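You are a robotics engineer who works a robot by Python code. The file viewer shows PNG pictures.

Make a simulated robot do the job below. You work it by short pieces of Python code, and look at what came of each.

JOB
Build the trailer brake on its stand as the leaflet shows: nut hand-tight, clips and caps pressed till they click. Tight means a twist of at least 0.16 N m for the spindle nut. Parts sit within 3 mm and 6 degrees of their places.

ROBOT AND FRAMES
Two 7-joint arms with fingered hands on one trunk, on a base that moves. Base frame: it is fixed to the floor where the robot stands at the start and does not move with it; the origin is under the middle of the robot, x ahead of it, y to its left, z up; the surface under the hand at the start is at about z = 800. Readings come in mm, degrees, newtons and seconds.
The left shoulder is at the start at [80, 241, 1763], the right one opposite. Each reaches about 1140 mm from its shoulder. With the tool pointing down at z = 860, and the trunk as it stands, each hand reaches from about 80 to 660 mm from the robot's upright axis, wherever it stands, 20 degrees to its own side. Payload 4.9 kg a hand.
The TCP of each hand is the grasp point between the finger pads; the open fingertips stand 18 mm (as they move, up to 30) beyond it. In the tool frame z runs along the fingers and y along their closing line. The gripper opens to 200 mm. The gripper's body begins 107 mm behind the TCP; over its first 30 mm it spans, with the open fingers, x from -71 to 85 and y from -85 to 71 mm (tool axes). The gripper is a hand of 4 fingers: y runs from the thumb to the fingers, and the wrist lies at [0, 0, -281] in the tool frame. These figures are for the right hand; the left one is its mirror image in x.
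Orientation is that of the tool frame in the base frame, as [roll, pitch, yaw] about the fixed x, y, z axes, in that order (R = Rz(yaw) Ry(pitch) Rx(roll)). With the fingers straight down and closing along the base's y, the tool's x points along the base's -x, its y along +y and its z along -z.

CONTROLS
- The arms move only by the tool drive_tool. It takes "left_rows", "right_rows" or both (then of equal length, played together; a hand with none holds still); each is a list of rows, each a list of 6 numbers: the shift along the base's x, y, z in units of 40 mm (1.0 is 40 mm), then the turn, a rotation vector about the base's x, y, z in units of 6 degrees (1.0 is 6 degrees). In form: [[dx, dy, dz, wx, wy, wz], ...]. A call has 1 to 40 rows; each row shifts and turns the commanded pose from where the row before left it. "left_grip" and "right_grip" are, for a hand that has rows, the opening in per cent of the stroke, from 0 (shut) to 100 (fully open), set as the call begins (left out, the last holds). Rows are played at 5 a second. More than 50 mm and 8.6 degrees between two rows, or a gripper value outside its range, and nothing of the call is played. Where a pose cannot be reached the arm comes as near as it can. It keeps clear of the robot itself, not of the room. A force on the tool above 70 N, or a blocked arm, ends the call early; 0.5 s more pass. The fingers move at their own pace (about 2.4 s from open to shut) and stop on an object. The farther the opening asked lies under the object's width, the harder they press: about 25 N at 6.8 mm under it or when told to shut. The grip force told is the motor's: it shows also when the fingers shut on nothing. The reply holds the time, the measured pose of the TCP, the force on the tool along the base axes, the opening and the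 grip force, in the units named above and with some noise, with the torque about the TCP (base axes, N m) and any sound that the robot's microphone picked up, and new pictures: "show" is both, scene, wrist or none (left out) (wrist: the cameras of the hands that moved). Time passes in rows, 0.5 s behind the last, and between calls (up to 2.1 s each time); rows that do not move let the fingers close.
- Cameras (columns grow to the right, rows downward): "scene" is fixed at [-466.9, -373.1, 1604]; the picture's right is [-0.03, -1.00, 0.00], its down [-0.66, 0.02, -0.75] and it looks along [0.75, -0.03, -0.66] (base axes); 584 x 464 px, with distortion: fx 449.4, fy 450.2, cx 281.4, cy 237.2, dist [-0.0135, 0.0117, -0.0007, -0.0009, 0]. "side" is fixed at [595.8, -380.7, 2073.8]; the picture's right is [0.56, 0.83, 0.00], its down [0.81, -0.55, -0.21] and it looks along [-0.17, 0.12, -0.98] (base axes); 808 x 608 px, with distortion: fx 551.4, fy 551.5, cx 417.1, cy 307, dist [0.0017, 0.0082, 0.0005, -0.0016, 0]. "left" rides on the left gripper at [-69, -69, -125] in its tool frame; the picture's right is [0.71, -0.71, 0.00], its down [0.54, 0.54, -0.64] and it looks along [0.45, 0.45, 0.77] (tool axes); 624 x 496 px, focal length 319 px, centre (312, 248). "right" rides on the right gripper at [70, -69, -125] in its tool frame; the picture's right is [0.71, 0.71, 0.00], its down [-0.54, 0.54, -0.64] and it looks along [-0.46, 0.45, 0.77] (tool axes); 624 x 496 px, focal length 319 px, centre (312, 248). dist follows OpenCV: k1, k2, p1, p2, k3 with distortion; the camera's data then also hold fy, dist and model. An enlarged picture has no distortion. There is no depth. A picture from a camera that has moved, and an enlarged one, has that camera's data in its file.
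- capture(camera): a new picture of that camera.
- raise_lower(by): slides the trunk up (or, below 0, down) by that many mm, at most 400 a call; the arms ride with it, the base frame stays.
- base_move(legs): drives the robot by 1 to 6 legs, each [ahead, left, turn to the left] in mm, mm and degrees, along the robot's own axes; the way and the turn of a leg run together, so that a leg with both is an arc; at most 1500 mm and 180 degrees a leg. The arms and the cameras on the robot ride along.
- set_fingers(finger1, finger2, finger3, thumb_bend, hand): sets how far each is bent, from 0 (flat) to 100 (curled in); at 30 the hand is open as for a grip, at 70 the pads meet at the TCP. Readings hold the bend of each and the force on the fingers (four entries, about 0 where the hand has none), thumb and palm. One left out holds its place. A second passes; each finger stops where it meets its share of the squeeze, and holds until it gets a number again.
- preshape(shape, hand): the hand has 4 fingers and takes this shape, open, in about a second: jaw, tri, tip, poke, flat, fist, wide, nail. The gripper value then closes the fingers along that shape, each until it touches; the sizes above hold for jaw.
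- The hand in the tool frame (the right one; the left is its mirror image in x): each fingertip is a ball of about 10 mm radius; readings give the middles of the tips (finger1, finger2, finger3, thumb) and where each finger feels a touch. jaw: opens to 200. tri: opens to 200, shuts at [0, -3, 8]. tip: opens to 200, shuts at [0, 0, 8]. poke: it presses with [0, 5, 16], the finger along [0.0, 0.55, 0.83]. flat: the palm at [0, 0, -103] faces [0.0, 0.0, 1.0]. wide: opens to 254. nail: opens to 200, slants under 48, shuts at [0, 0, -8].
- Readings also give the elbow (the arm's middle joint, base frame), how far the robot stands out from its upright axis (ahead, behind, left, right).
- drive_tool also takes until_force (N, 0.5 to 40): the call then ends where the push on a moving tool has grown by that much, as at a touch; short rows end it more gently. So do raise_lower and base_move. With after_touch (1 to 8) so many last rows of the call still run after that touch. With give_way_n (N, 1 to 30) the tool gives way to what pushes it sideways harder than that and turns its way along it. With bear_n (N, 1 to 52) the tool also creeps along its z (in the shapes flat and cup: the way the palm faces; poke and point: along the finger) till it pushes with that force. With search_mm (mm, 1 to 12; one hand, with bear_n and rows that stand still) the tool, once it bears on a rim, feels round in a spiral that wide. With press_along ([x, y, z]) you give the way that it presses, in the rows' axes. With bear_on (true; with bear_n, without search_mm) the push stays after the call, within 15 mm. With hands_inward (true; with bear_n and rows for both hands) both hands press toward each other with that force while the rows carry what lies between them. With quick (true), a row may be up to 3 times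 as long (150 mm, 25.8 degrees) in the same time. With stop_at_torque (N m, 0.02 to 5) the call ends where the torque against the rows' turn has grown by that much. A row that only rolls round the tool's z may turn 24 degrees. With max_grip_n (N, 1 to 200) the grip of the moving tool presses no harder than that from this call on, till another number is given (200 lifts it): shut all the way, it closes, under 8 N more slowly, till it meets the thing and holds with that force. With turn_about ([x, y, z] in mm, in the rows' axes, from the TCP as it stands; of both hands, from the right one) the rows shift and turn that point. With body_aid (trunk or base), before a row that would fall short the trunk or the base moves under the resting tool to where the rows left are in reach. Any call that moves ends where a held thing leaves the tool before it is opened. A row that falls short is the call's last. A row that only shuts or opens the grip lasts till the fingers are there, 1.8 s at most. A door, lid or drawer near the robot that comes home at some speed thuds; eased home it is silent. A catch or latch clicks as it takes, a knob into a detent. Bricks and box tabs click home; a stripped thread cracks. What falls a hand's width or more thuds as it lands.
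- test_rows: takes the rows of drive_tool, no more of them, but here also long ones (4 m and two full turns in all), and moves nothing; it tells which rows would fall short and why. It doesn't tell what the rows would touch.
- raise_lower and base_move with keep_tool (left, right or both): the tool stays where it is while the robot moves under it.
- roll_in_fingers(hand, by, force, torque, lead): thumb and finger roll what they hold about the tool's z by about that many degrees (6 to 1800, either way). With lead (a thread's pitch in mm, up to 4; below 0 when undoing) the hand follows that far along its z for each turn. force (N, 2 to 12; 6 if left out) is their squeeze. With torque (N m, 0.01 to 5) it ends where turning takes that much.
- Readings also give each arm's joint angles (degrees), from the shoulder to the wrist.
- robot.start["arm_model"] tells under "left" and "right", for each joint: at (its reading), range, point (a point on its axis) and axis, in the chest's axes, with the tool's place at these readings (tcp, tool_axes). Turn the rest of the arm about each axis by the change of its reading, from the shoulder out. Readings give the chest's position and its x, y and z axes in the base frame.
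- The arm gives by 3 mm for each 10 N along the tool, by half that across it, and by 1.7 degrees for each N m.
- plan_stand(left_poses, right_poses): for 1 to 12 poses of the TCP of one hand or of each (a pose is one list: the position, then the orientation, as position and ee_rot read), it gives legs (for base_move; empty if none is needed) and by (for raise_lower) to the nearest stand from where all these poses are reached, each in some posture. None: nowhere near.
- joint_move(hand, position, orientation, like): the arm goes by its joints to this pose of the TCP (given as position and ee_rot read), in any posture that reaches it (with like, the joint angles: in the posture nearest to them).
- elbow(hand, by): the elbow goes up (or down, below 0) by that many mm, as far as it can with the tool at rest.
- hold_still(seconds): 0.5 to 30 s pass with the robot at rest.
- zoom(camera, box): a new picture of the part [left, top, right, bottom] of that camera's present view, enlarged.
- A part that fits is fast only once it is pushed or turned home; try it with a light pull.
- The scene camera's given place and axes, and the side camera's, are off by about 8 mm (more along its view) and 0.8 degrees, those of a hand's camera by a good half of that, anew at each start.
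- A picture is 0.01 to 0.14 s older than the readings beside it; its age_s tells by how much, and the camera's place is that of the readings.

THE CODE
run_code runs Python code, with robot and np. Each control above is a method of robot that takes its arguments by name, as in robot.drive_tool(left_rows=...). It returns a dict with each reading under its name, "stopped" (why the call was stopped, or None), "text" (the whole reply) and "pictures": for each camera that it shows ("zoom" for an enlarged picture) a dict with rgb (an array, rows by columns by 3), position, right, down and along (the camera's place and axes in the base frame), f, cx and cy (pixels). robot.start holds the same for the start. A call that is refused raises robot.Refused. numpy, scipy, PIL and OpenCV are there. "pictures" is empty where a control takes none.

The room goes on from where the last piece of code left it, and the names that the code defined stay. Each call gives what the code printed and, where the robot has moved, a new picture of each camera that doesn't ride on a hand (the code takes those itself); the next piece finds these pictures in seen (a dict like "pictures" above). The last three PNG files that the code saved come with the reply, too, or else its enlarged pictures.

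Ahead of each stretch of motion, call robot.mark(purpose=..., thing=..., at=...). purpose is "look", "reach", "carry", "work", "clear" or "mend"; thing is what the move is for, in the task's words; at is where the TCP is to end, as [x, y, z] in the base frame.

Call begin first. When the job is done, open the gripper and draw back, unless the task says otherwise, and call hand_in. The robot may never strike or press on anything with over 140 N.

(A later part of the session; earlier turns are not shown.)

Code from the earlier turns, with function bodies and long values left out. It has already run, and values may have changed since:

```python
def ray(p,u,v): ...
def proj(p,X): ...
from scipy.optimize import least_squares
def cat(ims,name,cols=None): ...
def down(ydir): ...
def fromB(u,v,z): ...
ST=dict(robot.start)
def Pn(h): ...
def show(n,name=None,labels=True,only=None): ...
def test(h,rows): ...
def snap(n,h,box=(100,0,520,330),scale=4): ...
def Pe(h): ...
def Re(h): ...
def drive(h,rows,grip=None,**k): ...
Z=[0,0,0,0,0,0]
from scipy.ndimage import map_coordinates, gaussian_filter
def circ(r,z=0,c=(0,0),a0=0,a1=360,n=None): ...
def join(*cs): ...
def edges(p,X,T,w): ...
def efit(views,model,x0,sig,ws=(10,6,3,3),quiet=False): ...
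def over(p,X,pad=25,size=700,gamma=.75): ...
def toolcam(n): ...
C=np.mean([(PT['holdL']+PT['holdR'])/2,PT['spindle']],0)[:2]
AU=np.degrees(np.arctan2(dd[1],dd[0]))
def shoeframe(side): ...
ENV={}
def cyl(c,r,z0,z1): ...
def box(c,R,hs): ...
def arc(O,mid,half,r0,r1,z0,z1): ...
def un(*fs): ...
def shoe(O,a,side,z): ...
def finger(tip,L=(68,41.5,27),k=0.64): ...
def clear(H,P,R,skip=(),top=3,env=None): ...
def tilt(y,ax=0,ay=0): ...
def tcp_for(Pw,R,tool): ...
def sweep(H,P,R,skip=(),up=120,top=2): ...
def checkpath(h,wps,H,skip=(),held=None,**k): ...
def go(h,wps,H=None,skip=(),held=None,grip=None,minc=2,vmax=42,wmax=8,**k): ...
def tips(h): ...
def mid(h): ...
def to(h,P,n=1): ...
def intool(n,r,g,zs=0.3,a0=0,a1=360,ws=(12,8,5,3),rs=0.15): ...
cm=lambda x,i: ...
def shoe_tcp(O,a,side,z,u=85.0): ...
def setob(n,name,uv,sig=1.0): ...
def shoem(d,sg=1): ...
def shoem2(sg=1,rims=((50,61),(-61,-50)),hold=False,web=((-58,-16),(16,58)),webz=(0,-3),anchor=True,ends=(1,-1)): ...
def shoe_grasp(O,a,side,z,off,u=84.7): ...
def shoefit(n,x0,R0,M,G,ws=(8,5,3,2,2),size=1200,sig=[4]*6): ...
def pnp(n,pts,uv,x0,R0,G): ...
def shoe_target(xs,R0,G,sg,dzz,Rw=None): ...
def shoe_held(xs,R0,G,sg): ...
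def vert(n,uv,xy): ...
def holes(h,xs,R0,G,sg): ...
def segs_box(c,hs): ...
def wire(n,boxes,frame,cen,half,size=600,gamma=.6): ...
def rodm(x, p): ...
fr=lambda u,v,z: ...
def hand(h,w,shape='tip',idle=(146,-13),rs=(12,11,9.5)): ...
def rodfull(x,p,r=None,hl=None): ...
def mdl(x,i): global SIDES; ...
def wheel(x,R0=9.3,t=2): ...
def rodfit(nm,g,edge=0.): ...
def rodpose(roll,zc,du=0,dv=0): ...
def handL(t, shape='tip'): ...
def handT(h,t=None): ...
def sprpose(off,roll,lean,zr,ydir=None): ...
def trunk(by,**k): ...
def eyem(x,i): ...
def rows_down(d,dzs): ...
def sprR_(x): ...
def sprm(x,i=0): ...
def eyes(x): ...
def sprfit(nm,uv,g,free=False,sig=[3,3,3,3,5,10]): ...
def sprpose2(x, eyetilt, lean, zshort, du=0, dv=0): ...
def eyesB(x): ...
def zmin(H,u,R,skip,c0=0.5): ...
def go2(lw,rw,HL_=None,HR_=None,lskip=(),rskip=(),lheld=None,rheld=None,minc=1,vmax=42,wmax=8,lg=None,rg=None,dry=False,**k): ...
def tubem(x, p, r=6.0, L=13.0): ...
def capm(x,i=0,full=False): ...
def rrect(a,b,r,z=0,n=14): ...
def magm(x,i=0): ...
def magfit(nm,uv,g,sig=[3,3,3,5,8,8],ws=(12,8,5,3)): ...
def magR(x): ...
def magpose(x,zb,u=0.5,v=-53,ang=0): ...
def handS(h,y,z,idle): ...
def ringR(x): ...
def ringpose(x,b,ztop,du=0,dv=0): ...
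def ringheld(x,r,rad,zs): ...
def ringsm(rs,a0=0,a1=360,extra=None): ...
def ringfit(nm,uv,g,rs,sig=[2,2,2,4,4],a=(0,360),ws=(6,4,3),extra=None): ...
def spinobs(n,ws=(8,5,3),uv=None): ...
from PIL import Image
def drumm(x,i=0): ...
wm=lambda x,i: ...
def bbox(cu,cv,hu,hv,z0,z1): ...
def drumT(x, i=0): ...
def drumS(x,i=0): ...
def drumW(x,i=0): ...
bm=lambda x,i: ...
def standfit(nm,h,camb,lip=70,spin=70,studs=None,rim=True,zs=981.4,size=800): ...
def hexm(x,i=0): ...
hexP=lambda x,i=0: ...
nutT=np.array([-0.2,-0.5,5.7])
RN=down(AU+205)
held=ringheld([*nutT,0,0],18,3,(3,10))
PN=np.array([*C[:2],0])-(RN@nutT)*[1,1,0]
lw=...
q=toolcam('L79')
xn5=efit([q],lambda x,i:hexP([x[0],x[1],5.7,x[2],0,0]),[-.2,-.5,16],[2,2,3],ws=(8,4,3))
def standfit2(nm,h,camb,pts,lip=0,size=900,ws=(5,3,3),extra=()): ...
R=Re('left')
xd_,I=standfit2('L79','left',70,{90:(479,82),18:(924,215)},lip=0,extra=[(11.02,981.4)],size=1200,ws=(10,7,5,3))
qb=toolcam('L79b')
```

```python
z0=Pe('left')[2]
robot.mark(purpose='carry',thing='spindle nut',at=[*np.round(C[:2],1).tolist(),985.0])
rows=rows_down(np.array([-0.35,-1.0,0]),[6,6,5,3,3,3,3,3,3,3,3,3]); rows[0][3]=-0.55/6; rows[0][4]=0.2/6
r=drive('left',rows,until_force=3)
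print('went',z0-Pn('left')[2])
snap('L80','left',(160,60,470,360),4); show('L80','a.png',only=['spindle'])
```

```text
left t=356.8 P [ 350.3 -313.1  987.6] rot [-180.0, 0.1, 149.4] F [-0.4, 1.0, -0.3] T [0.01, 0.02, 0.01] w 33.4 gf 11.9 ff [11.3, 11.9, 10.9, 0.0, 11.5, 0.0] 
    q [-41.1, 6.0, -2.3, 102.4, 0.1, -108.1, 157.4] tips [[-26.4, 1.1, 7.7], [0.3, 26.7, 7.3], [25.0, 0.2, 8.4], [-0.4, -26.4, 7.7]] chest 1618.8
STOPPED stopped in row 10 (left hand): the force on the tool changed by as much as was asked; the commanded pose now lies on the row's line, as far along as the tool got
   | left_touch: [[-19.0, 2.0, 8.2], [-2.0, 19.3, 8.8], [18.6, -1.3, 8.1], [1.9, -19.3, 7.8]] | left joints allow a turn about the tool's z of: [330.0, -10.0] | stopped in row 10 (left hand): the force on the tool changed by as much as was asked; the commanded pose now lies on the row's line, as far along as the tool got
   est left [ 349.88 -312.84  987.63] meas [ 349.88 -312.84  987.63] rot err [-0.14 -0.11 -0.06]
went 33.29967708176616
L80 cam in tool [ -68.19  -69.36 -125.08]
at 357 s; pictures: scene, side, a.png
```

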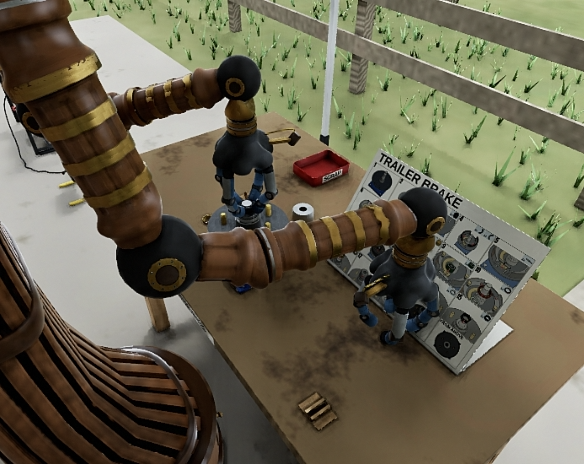

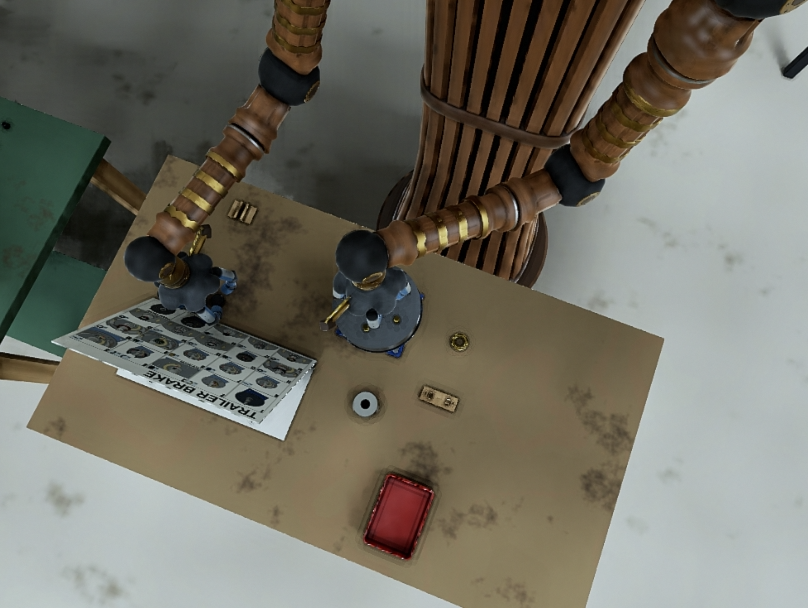

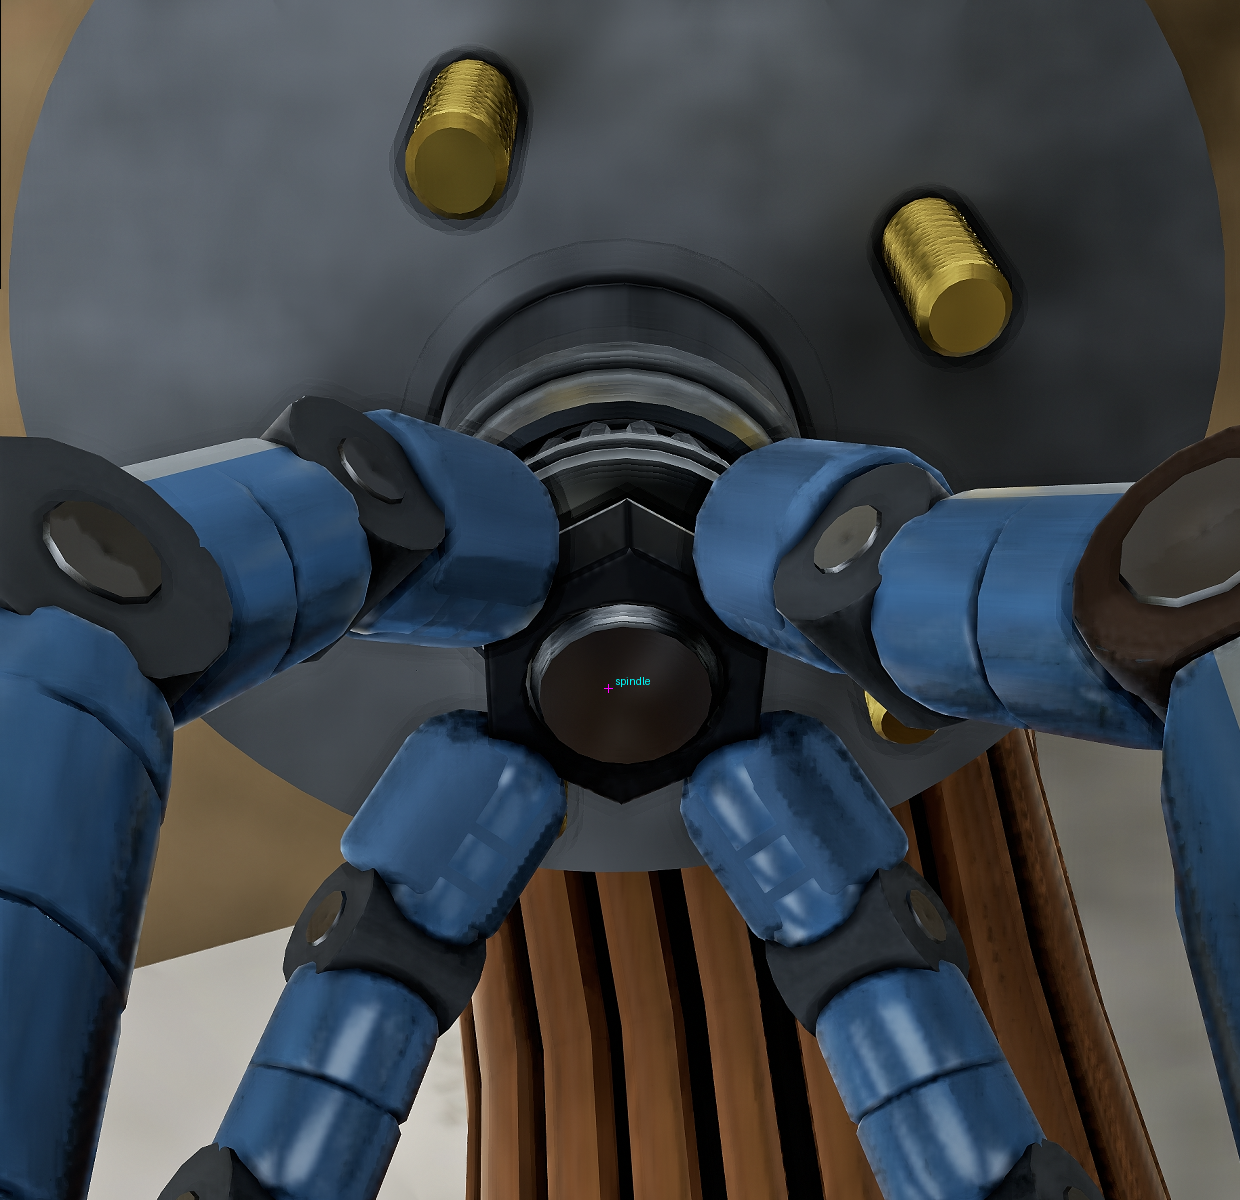

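```python
robot.mark(purpose='work',thing='spindle nut',at=[*np.round(C[:2],1).tolist(),978.0])
def turnrows(deg,step=23.):
    n=int(np.ceil(abs(deg)/step)); return [[0,0,0,0,0,deg/n/6]]*n
rows=turnrows(-322); test('left',rows)
z0=Pe('left')[2]
r=drive('left',rows,bear_n=3,stop_at_torque=0.15)
print('went',z0-Pn('left')[2]); print(r['text'][-600:])
snap('L81','left',(160,60,470,360),4); show('L81','a.png',only=['spindle'])
```

```text
14 rows: every row is in reach
left fingertips at the last pose, as now bent (base frame): [[377.0, -309.0, 978.0], [348.0, -286.0, 978.0], [325.0, -316.0, 978.0], [354.0, -338.0, 979.0]]
left t=362.0 P [ 350.5 -312.5  985.7] rot [-179.7, 0.1, -172.6] F [-0.4, -0.9, 1.9] T [0.04, -0.03, 0.03] w 33.5 gf 12.2 ff [12.2, 12.7, 11.0, 0.0, 12.0, 0.1] 
    q [-20.7, 6.3, -24.5, 102.3, 2.6, -107.6, -162.1] tips [[-26.4, 1.1, 7.7], [0.3, 26.7, 7.3], [25.0, 0.2, 8.4], [-0.4, -26.4, 7.7]] chest 1618.9
   | left_touch: [[-19.0, 2.1, 7.8], [-2.5, 18.8, 8.2], [18.8, -2.4, 7.3], [1.8, -19.2, 8.3]] | left joints allow a turn about the tool's z of: [10.0, -330.0]
   est left [ 349.99 -312.19  985.85] meas [ 349.99 -312.19  985.85] rot err [-0.35 -0.17 -0.03]
went 1.9284812685691577
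bend: [59.0, 59.0, 59.0, 59.0]
right_finger forces: [0.0, 0.0, 0.1, 0.0, 0.1, 0.0]
right_fingertips: [[36.1, 0.0, 8.2], [-0.6, 36.5, 7.8], [-37.3, 0.1, 8.1], [-0.7, -36.0, 7.9]]
right_joint angles: [77.4, 14.9, -64.6, 83.0, 13.5, -89.5, -58.2]
right_elbow: [-36.8, -223.9, 1189.1]
left joints allow a turn about the tool's z of: [10.0, -330.0]
trunk travel left (down, up): [-635.0, 205.0]
robot x, y, heading: [177.9, 104.0, -54.5]
stands out: [618.0, 300.0, 340.0, 542.0]
chest position: [174.3, 100.9, 1618.9]
chest axes: [[0.58, -0.8146, -0.0011], [0.8146, 0.58, 0.0009], [-0.0001, -0.0014, 1.0]]
L81 cam in tool [ -68.55  -68.52 -125.22]
at 362 s; pictures: scene, side, a.png
```

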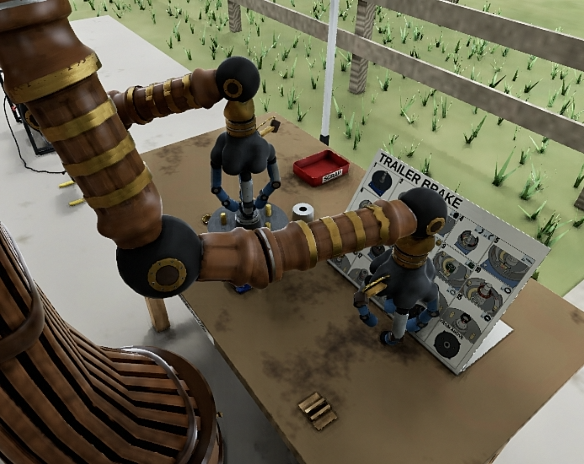

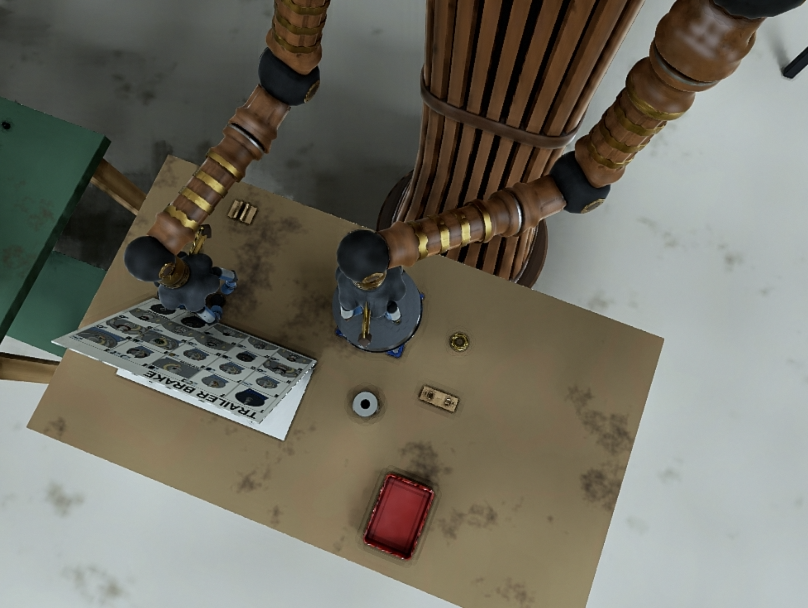

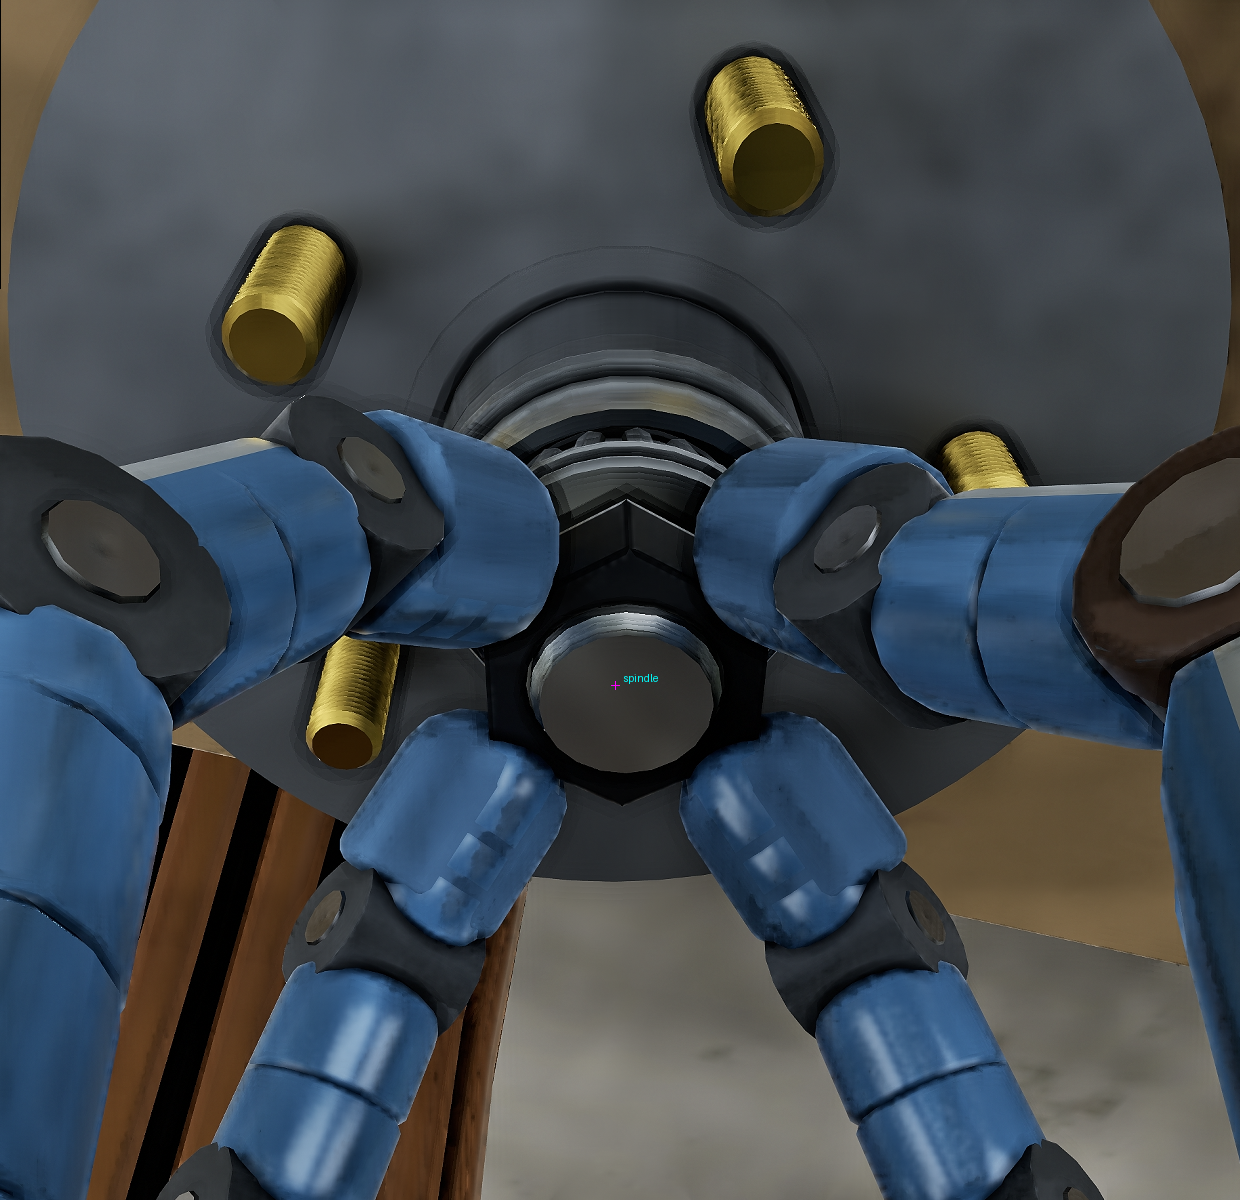

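```python
def nutstate(nm):
    snap(nm,'left',(160,60,470,360),4); q=toolcam(nm)
    xh_=efit([q],lambda x,i:hexP([-0.35,-0.4,x[0],x[1],0,0]),[NS[0],15.5],[2,4],ws=(8,5,3),quiet=True)
    xs_=efit([q],lambda x,i:circ(11.02,x[2],x[:2],n=60),[-0.35,-0.4,NS[1]],[.7,.7,3],ws=(12,8,4,3),quiet=True)
    # put the spindle top on the axis along the line of sight
    o=q['position']; d=xs_-o; t=(-(o[:2]-[-0.35,-0.4])@d[:2])/(d[:2]@d[:2]); zs=(o+t*d)[2]
    NS[:]=[xh_[0],zs]; print(nm,'nut top in tool %.2f ang %.1f; spindle top %.2f; stands out %.2f'%(xh_[0],xh_[1],zs,xh_[0]-zs))
NS=[5.7,3.0]; nutstate('L81')
def stroke(back,fwd,up=0.6,gn=14,tq=0.15):
    rows=[[0,0,up/40,0,0,0]]+turnrows(back,24)
    t=robot.test_rows(left_rows=rows)['text']; assert 'every row' in t,t
    drive('left',rows,grip=26)
    drive('left',[Z],grip=0,max_grip_n=gn)
    return drive('left',turnrows(-fwd,24),bear_n=3,stop_at_torque=tq)
print(robot.test_rows(left_rows=turnrows(330,24))['text'].split('\n')[0])
bk=330 if 'every row' in robot.test_rows(left_rows=turnrows(330,24))['text'] else 300
r=stroke(bk,bk); NS[1]-=1.8; nutstate('L82'); show('L82','a.png',only=['spindle'])
```

```text
L81 cam in tool [ -68.55  -68.52 -125.22]
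L81 nut top in tool 5.35 ang 16.8; spindle top 1.83; stands out 3.52
every row is in reach
left t=366.7 P [ 351.2 -312.7  984.6] rot [-179.7, 0.1, 158.0] F [-0.8, -0.2, 0.1] T [0.0, 0.04, 0.02] w 50.9 gf 0.1 ff [0.0, 0.0, 0.0, 0.0, 0.0, 0.0] 
    q [-38.2, 5.9, -5.4, 102.1, 0.6, -107.7, 166.3] tips [[-35.7, 0.7, 8.0], [0.1, 35.8, 9.8], [35.8, -0.9, 8.1], [0.5, -34.7, 7.7]] chest 1618.9
   | left joints allow a turn about the tool's z of: [340.0, 0.0]
   est left [ 350.8  -312.46  985.09] meas [ 350.94 -312.51  984.85] rot err [-0.33  0.05  0.51]
left t=368.2 P [ 351.  -313.3  983.1] rot [-179.9, 0.0, 157.6] F [0.0, 0.2, -0.1] T [0.0, 0.04, 0.01] w 32.9 gf 10.2 ff [8.2, 9.5, 8.4, 0.0, 9.8, 0.1] 
    q [-38.1, 5.9, -5.5, 102.0, 0.6, -107.7, 165.8] tips [[-25.5, 1.6, 7.9], [0.4, 26.0, 8.7], [25.7, -0.1, 8.4], [0.3, -25.6, 7.3]] chest 1618.8
   | left_mean force: [-0.22, 0.07, 0.2] | left_touch: [[-18.8, -1.7, 8.0], [0.8, 18.9, 8.7], [18.5, 2.3, 8.2], [-1.6, -19.5, 8.1]] | right_mean force: [0.13, 0.03, 0.04] | left joints allow a turn about the tool's z of: [340.0, 0.0]
   est left [ 350.76 -312.49  984.18] meas [ 350.72 -312.52  983.16] rot err [ 0.18  0.01 -0.41]
left t=373.3 P [ 350.4 -311.8  982. ] rot [-179.8, 0.1, -172.4] F [1.0, -2.7, 1.1] T [-0.05, 0.0, -0.01] w 31.5 gf 14.1 ff [13.9, 13.4, 13.3, 0.0, 16.0, 0.1] 
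    q [-17.7, 6.4, -27.9, 101.9, 2.9, -107.3, -161.7] tips [[-25.9, 0.2, 8.3], [0.4, 26.0, 8.7], [25.7, -0.1, 8.4], [0.3, -25.6, 7.3]] chest 1618.8
   | left_touch: [[-19.0, -2.4, 8.2], [0.7, 19.0, 8.9], [19.2, 2.3, 8.4], [-2.1, -18.5, 7.9]] | left joints allow a turn about the tool's z of: [10.0, -330.0]
   est left [ 350.23 -311.57  981.78] meas [ 350.23 -311.57  981.78] rot err [ 0.03 -0.07 -0.46]
L82 cam in tool [ -68.76  -68.9  -124.64]
L82 nut top in tool 4.85 ang 16.3; spindle top -1.13; stands out 5.99
at 373 s; pictures: scene, side, a.png
```

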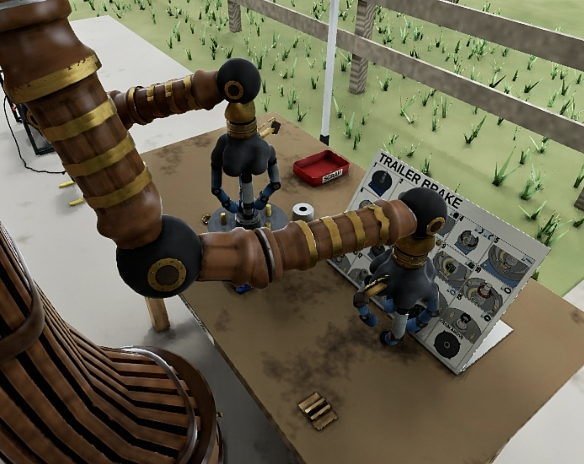

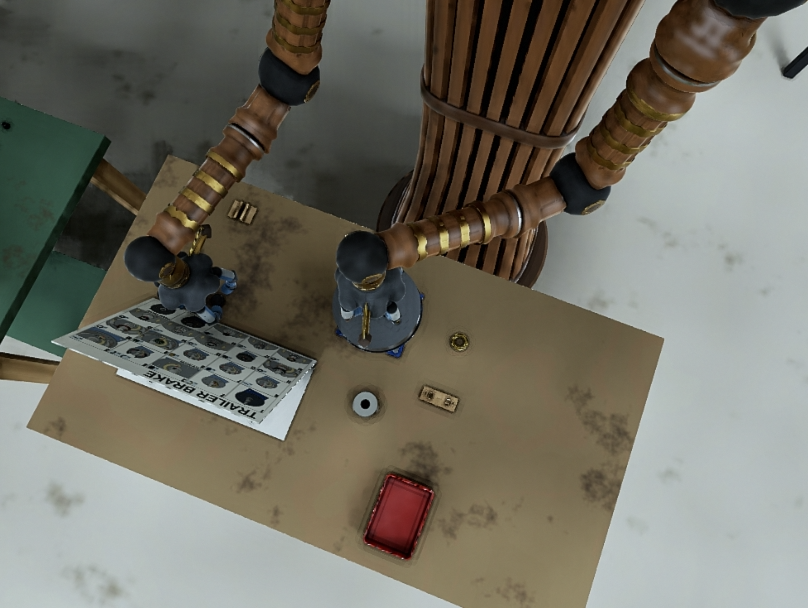

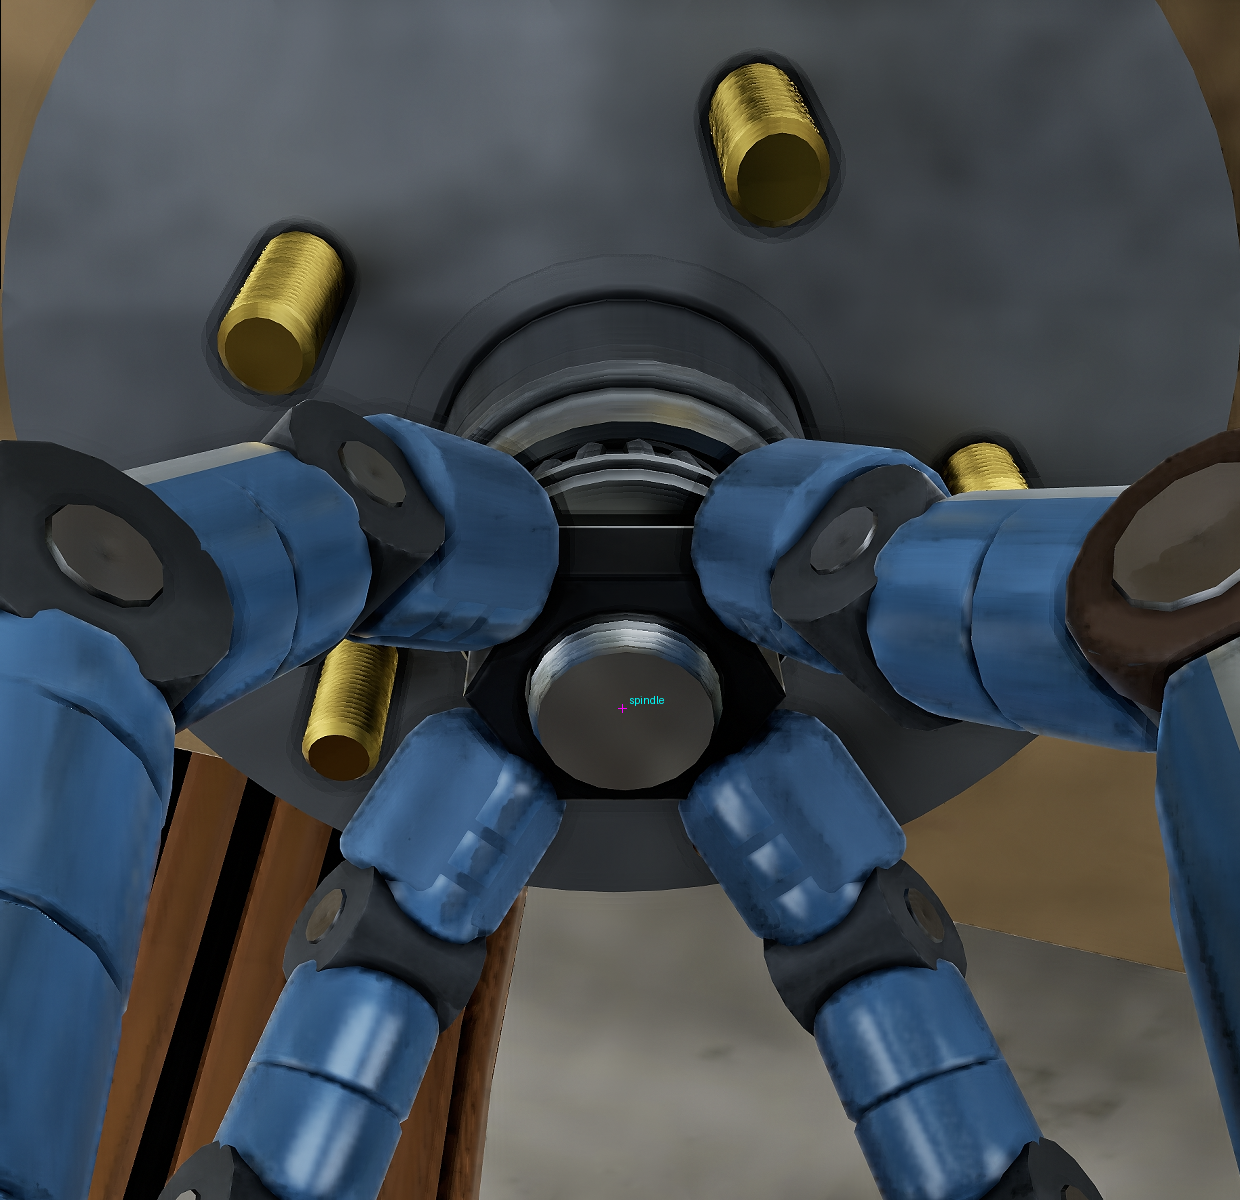

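```python
def nutstate(nm,ang,new=True):
    if new: snap(nm,'left',(160,60,470,360),4)
    q=toolcam(nm)
    xh_=efit([q],lambda x,i:hexP([-0.35,-0.4,x[0],x[1],0,0]),[NS[0],ang],[2,4],ws=(10,6,3),quiet=True)
    xs_=efit([q],lambda x,i:circ(11.02,x[2],x[:2],n=60),[-0.35,-0.4,NS[1]],[.7,.7,3],ws=(12,8,4,3),quiet=True)
    o=q['position']; d=xs_-o; t=(-(o[:2]-[-0.35,-0.4])@d[:2])/(d[:2]@d[:2]); zs=(o+t*d)[2]
    NS[:]=[xh_[0],zs]; print(nm,'nut top in tool %.2f ang %.1f; spindle top %.2f; stands out %.2f'%(xh_[0],xh_[1],zs,xh_[0]-zs))
    return over(q,np.vstack([hexP([-0.35,-0.4,xh_[0],xh_[1],0,0])[0],circ(11.02,xs_[2],xs_[:2])[0]]),pad=90)
NS[0]=3.8; nutstate('L82',46,False)
r=stroke(330,330,up=2.3); NS[1]-=0.5; NS[0]+=1
nutstate('L83',16).save('a.png')
```

```text
L82 nut top in tool 3.67 ang 44.8; spindle top -1.14; stands out 4.81
left t=377.2 P [ 352.  -313.2  983.2] rot [-179.7, 0.0, 158.0] F [-0.5, 1.2, 0.0] T [-0.02, 0.0, 0.01] w 53.6 gf 0.0 ff [0.1, 0.1, 0.0, 0.0, 0.0, 0.1] 
    q [-36.0, 5.7, -7.6, 102.2, 0.8, -107.4, 166.3] tips [[-36.1, -0.5, 6.8], [-0.2, 36.4, 7.9], [36.1, -0.1, 7.7], [-0.5, -35.9, 8.3]] chest 1618.9
   | left joints allow a turn about the tool's z of: [340.0, 0.0]
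   est left [ 351.64 -312.16  983.36] meas [ 351.89 -312.26  983.24] rot err [0.02 0.11 0.45]
left t=378.5 P [ 351.7 -313.3  982.8] rot [-179.8, 0.1, 157.5] F [0.2, 0.4, -0.5] T [0.03, 0.04, 0.0] w 37.2 gf 8.9 ff [4.4, 4.7, 5.2, 0.1, 4.5, 0.0] 
    q [-36.0, 5.7, -7.7, 102.1, 0.8, -107.4, 165.9] tips [[-24.8, 0.8, 8.1], [0.3, 27.6, 8.4], [27.0, -0.4, 7.9], [-0.4, -28.9, 8.1]] chest 1618.8
   | left_mean force: [-0.09, -0.02, 0.32] | left_touch: [[-18.1, 0.5, 7.6], [0.2, 20.3, 7.7], [17.7, -0.1, 8.2], [0.5, -21.0, 7.6]] | right_mean force: [0.06, 0.06, 0.11] | left joints allow a turn about the tool's z of: [340.0, 0.0]
   est left [ 351.64 -312.19  982.85] meas [ 351.64 -312.23  982.27] rot err [ 0.   -0.1  -0.46]
left t=383.5 P [ 350.8 -311.1  981.2] rot [-179.9, -0.1, -172.4] F [0.4, 1.0, 4.0] T [0.02, 0.02, 0.06] w 36.8 gf 14.3 ff [11.4, 13.8, 12.8, 0.0, 12.4, 0.0] 
    q [-16.0, 6.5, -29.5, 101.7, 3.4, -107.1, -161.4] tips [[-24.9, 0.0, 7.1], [-0.1, 26.8, 7.8], [25.1, -0.2, 8.6], [-0.2, -27.9, 6.5]] chest 1618.9
   | left_touch: [[-17.6, -0.1, 7.5], [-0.2, 19.4, 8.8], [17.8, -0.2, 7.6], [0.5, -21.1, 6.7]] | left joints allow a turn about the tool's z of: [10.0, -330.0]
   est left [ 350.42 -311.93  980.73] meas [ 350.42 -311.93  980.73] rot err [0.03 0.22 0.12]
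L83 cam in tool [ -68.48  -70.62 -124.1 ]
L83 nut top in tool 4.23 ang 13.5; spindle top -2.68; stands out 6.91
at 383 s; pictures: scene, side, a.png
```

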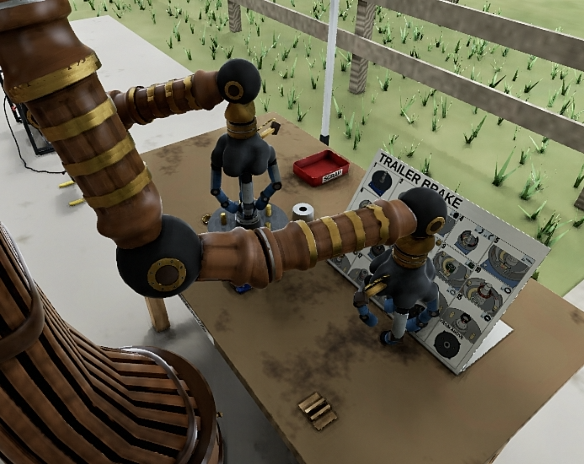

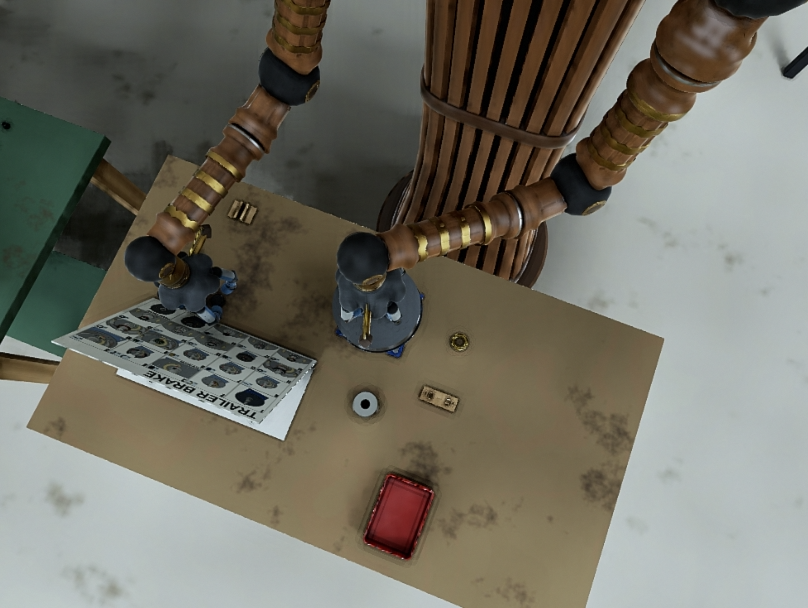

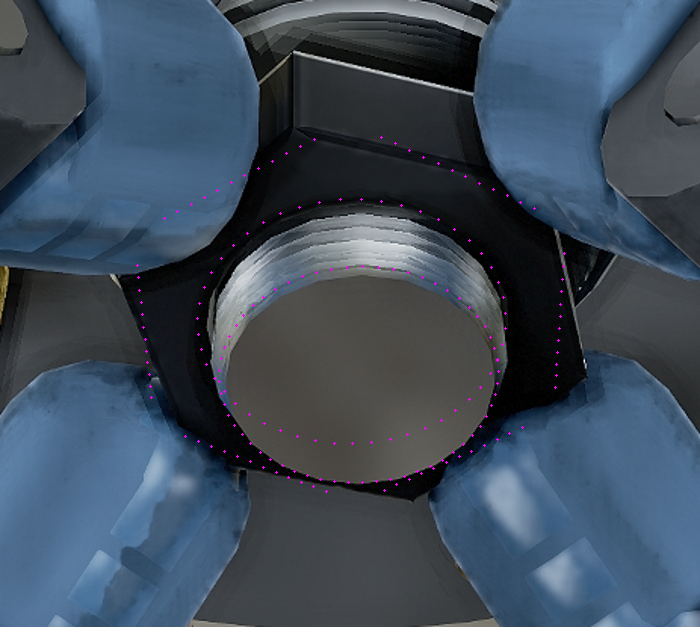

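```python
def score(q,X,T):
    if 'g' not in q: edges(q,X,T,3)
    uv=proj(q,X); t=proj(q,X+0.05*T)-uv; t/=np.linalg.norm(t,axis=1)[:,None]; nn=np.stack([t[:,1],-t[:,0]],1)
    f=lambda P: np.stack([map_coordinates(q['g'][...,c],[P[:,1],P[:,0]],order=1,mode='nearest') for c in range(3)],-1)
    return np.mean(np.minimum(np.linalg.norm(f(uv+1.5*nn)-f(uv-1.5*nn),axis=1),1.5))
def nutstate(nm,new=True):
    if new: snap(nm,'left',(160,60,470,360),4)
    q=toolcam(nm); c0=[-0.35,-0.4]
    z0=max(np.arange(-12,4,.25),key=lambda z:score(q,*circ(11.02,z,c0,n=60)))
    xs_=efit([q],lambda x,i:circ(11.02,x[2],x[:2],n=60),[*c0,z0],[.7,.7,1],ws=(6,4,3),quiet=True)
    zb,ab=max(((z,a) for z in np.arange(-1,9,.33) for a in np.arange(0,60,2.)),key=lambda t:score(q,*hexP([*xs_[:2],t[0],t[1],0,0])))
    xh_=efit([q],lambda x,i:hexP([*xs_[:2],x[0],x[1],0,0]),[zb,ab],[1,2],ws=(4,3),quiet=True)
    print(nm,'nut top in tool %.2f ang %.1f; spindle top'%(xh_[0],xh_[1]),xs_,'stands out %.2f'%(xh_[0]-xs_[2]))
    return over(q,np.vstack([hexP([*xs_[:2],xh_[0],xh_[1],0,0])[0],circ(11.02,xs_[2],xs_[:2])[0]]),pad=60,size=450)
cat([nutstate(n,False) for n in ('L80','L81','L82','L83')],'a.png')
```

```text
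L80 nut top in tool 7.09 ang 19.4; spindle top [0.49 0.47 5.06] stands out 2.03
L81 nut top in tool 6.05 ang 17.7; spindle top [0.04 0.   2.45] stands out 3.59
L82 nut top in tool 4.85 ang 44.8; spindle top [ 0.24  0.33 -0.53] stands out 5.38
L83 nut top in tool 5.62 ang -1.8; spindle top [ 0.98  0.12 -1.67] stands out 7.28
at 383 s; pictures: a.png
```

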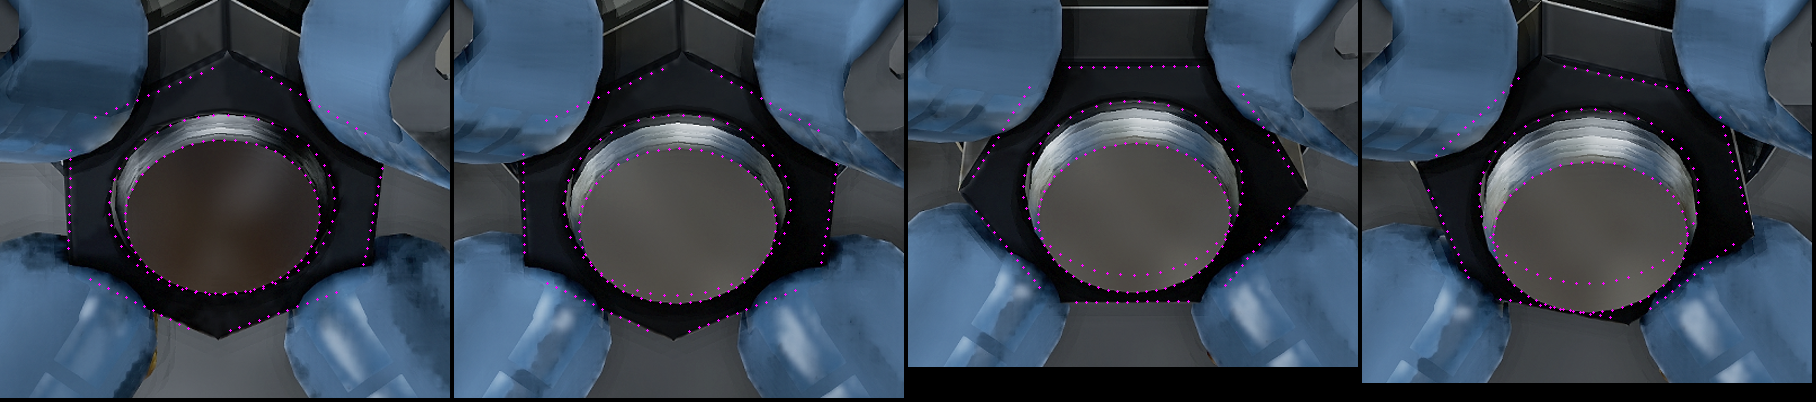

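```python
def regrip(back,up,gn=14):
    rows=[[0,0,up/80,0,0,0]]*2+turnrows(back,24)
    t=robot.test_rows(left_rows=rows)['text']; assert 'every row' in t,t
    drive('left',rows,grip=27)
    drive('left',[Z]*2,grip=0,max_grip_n=gn)
regrip(315,2.0)
r=drive('left',turnrows(-240,24)+turnrows(-75,12.5),bear_n=2.5,stop_at_torque=0.15)
nutstate('L84').save('a.png')
```

```text
left t=387.3 P [ 350.5 -312.6  980.6] rot [-179.5, 0.1, 142.9] F [-0.4, -0.1, 0.0] T [-0.01, -0.01, -0.01] w 55.0 gf 0.1 ff [0.0, 0.1, 0.0, 0.0, 0.0, 0.1] 
    q [-34.0, 5.6, -9.8, 102.1, 1.2, -107.0, 151.6] tips [[-37.7, 0.0, 8.1], [-0.2, 37.0, 8.1], [37.0, -0.2, 7.7], [-0.1, -35.9, 8.1]] chest 1618.8
   | left joints allow a turn about the tool's z of: [320.0, -20.0]
   est left [ 350.64 -311.83  981.23] meas [ 350.68 -311.82  980.95] rot err [-0.21  0.21  0.46]
left t=389.1 P [ 350.6 -312.3  980.2] rot [-179.5, 0.1, 142.6] F [0.3, 0.0, 0.0] T [-0.01, 0.04, 0.05] w 34.1 gf 9.7 ff [7.8, 8.8, 8.8, 0.0, 8.4, 0.0] 
    q [-34.0, 5.6, -9.8, 102.0, 1.2, -107.0, 151.2] tips [[-25.5, -0.4, 7.3], [0.9, 25.5, 8.0], [25.9, 0.1, 8.5], [0.0, -27.1, 8.4]] chest 1618.8
   | left_mean force: [0.0, 0.29, -0.04] | left_touch: [[-18.7, 0.2, 7.3], [-1.0, 19.0, 7.6], [18.7, -2.2, 7.9], [1.3, -20.2, 9.1]] | right_mean force: [-0.08, 0.06, -0.02] | left joints allow a turn about the tool's z of: [320.0, -20.0]
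   est left [ 350.86 -312.06  981.06] meas [ 351.11 -312.31  980.86] rot err [-0.02 -0.03 -0.33]
left t=394.2 P [ 350.8 -312.6  978.8] rot [179.9, 0.1, -172.5] F [-0.9, 1.2, 1.3] T [0.0, 0.04, 0.05] w 35.0 gf 11.2 ff [11.8, 13.7, 13.3, 0.0, 13.4, 0.0] 
    q [-15.0, 6.7, -30.8, 101.4, 3.5, -107.0, -161.3] tips [[-25.9, 0.7, 6.6], [0.9, 25.5, 8.0], [25.9, 0.1, 8.5], [-0.1, -26.2, 7.0]] chest 1618.9
   | left_touch: [[-18.9, 2.3, 6.7], [-0.9, 18.9, 8.4], [19.2, -2.5, 8.3], [2.4, -18.7, 6.8]] | left joints allow a turn about the tool's z of: [10.0, -330.0]
   est left [ 350.77 -311.86  977.85] meas [ 350.77 -311.86  977.85] rot err [ 0.54  0.04 -0.48]
L84 cam in tool [ -69.46  -67.6  -123.2 ]
L84 nut top in tool 4.44 ang 28.1; spindle top [ 0.87  0.5  -2.97] stands out 7.41
at 394 s; pictures: scene, side, a.png
```

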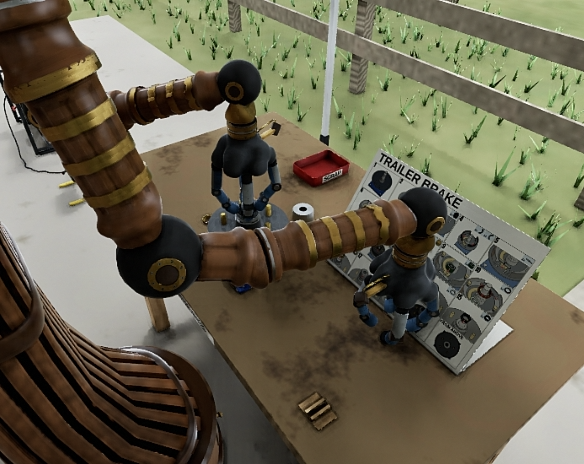

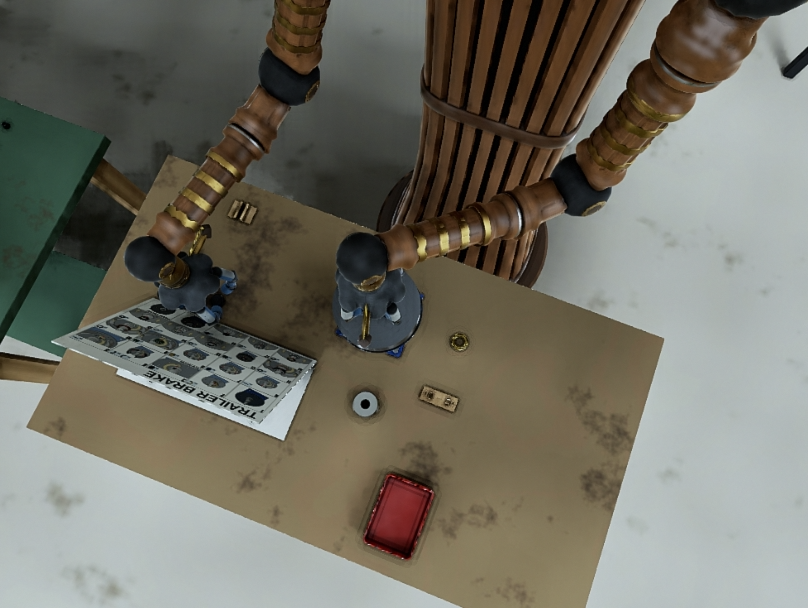

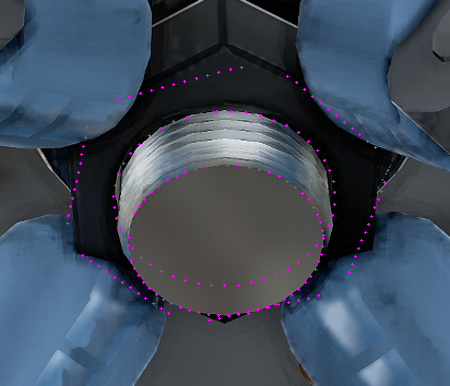

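```python
regrip(300,2.2)
yaw0=ST['left_joint angles'][6]
r=drive('left',turnrows(-300,12),bear_n=2.5,stop_at_torque=0.22)
print('turned',yaw0-ST['left_joint angles'][6])
nutstate('L85').save('b.png'); show('L85','a.png',only=['spindle'])
```

```text
left t=398.0 P [ 349.7 -312.1  981.1] rot [-179.8, 0.1, 127.8] F [-0.3, 0.0, -0.4] T [0.0, 0.03, 0.01] w 52.8 gf 0.1 ff [0.0, 0.0, 0.1, 0.0, 0.0, 0.1] 
    q [-32.4, 5.8, -11.6, 101.8, 1.4, -107.1, 136.7] tips [[-36.3, 0.2, 7.9], [0.6, 35.8, 8.4], [37.3, -0.1, 7.4], [-0.1, -36.1, 8.0]] chest 1618.9
   | left joints allow a turn about the tool's z of: [310.0, -30.0]
   est left [ 350.35 -312.31  980.31] meas [ 350.27 -312.4   980.36] rot err [-0.16  0.24  0.31]
left t=399.5 P [ 349.4 -312.5  980.8] rot [-179.5, 0.1, 127.6] F [-0.6, -2.0, -0.2] T [-0.08, 0.01, 0.02] w 30.8 gf 10.9 ff [9.2, 9.8, 9.0, 0.0, 12.5, 0.0] 
    q [-32.3, 5.7, -11.6, 101.8, 1.4, -106.9, 136.4] tips [[-26.0, 0.0, 8.3], [0.7, 26.8, 7.9], [26.4, 0.0, 8.4], [0.1, -25.0, 9.2]] chest 1618.8
   | left_mean force: [-0.35, -0.67, 0.42] | left_touch: [[-19.2, 1.4, 7.7], [-1.6, 19.8, 7.5], [18.5, -0.9, 7.9], [2.0, -18.8, 9.2]] | right_mean force: [-0.14, -0.14, 0.16] | left joints allow a turn about the tool's z of: [310.0, -30.0]
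   est left [ 350.12 -312.41  980.09] meas [ 349.84 -312.53  979.84] rot err [-0.29  0.33  0.08]
left t=403.1 P [ 349.9 -311.9  978.3] rot [-179.8, 0.6, -41.0] F [1.4, -1.6, 1.0] T [0.0, 0.05, 0.23] w 31.4 gf 13.7 ff [12.0, 17.8, 11.1, 0.1, 18.1, 0.0] 
    q [-22.8, 6.5, -22.1, 101.1, 2.9, -107.6, -30.8] tips [[-24.7, 1.9, 8.1], [4.2, 25.8, 7.8], [25.8, -2.0, 6.8], [-0.2, -26.5, 9.6]] chest 1618.8
STOPPED stopped in row 16 (left hand): the torque grew by the amount asked; the commanded pose is now the measured one
   | left_touch: [[-18.2, 3.2, 7.2], [0.6, 19.9, 8.2], [19.5, -2.3, 6.8], [1.6, -20.4, 9.8]] | left joints allow a turn about the tool's z of: [140.0, -200.0] | stopped in row 16 (left hand): the torque grew by the amount asked; the commanded pose is now the measured one
   est left [ 350.79 -311.58  978.14] meas [ 350.79 -311.58  978.14] rot err [  0.63  -0.01 131.45]
turned 167.20000000000002
L85 cam in tool [ -68.42  -70.63 -124.84]
L85 nut top in tool 3.53 ang 57.6; spindle top [ 0.58  0.87 -3.78] stands out 7.31
at 403 s; pictures: scene, side, b.png, a.png
```

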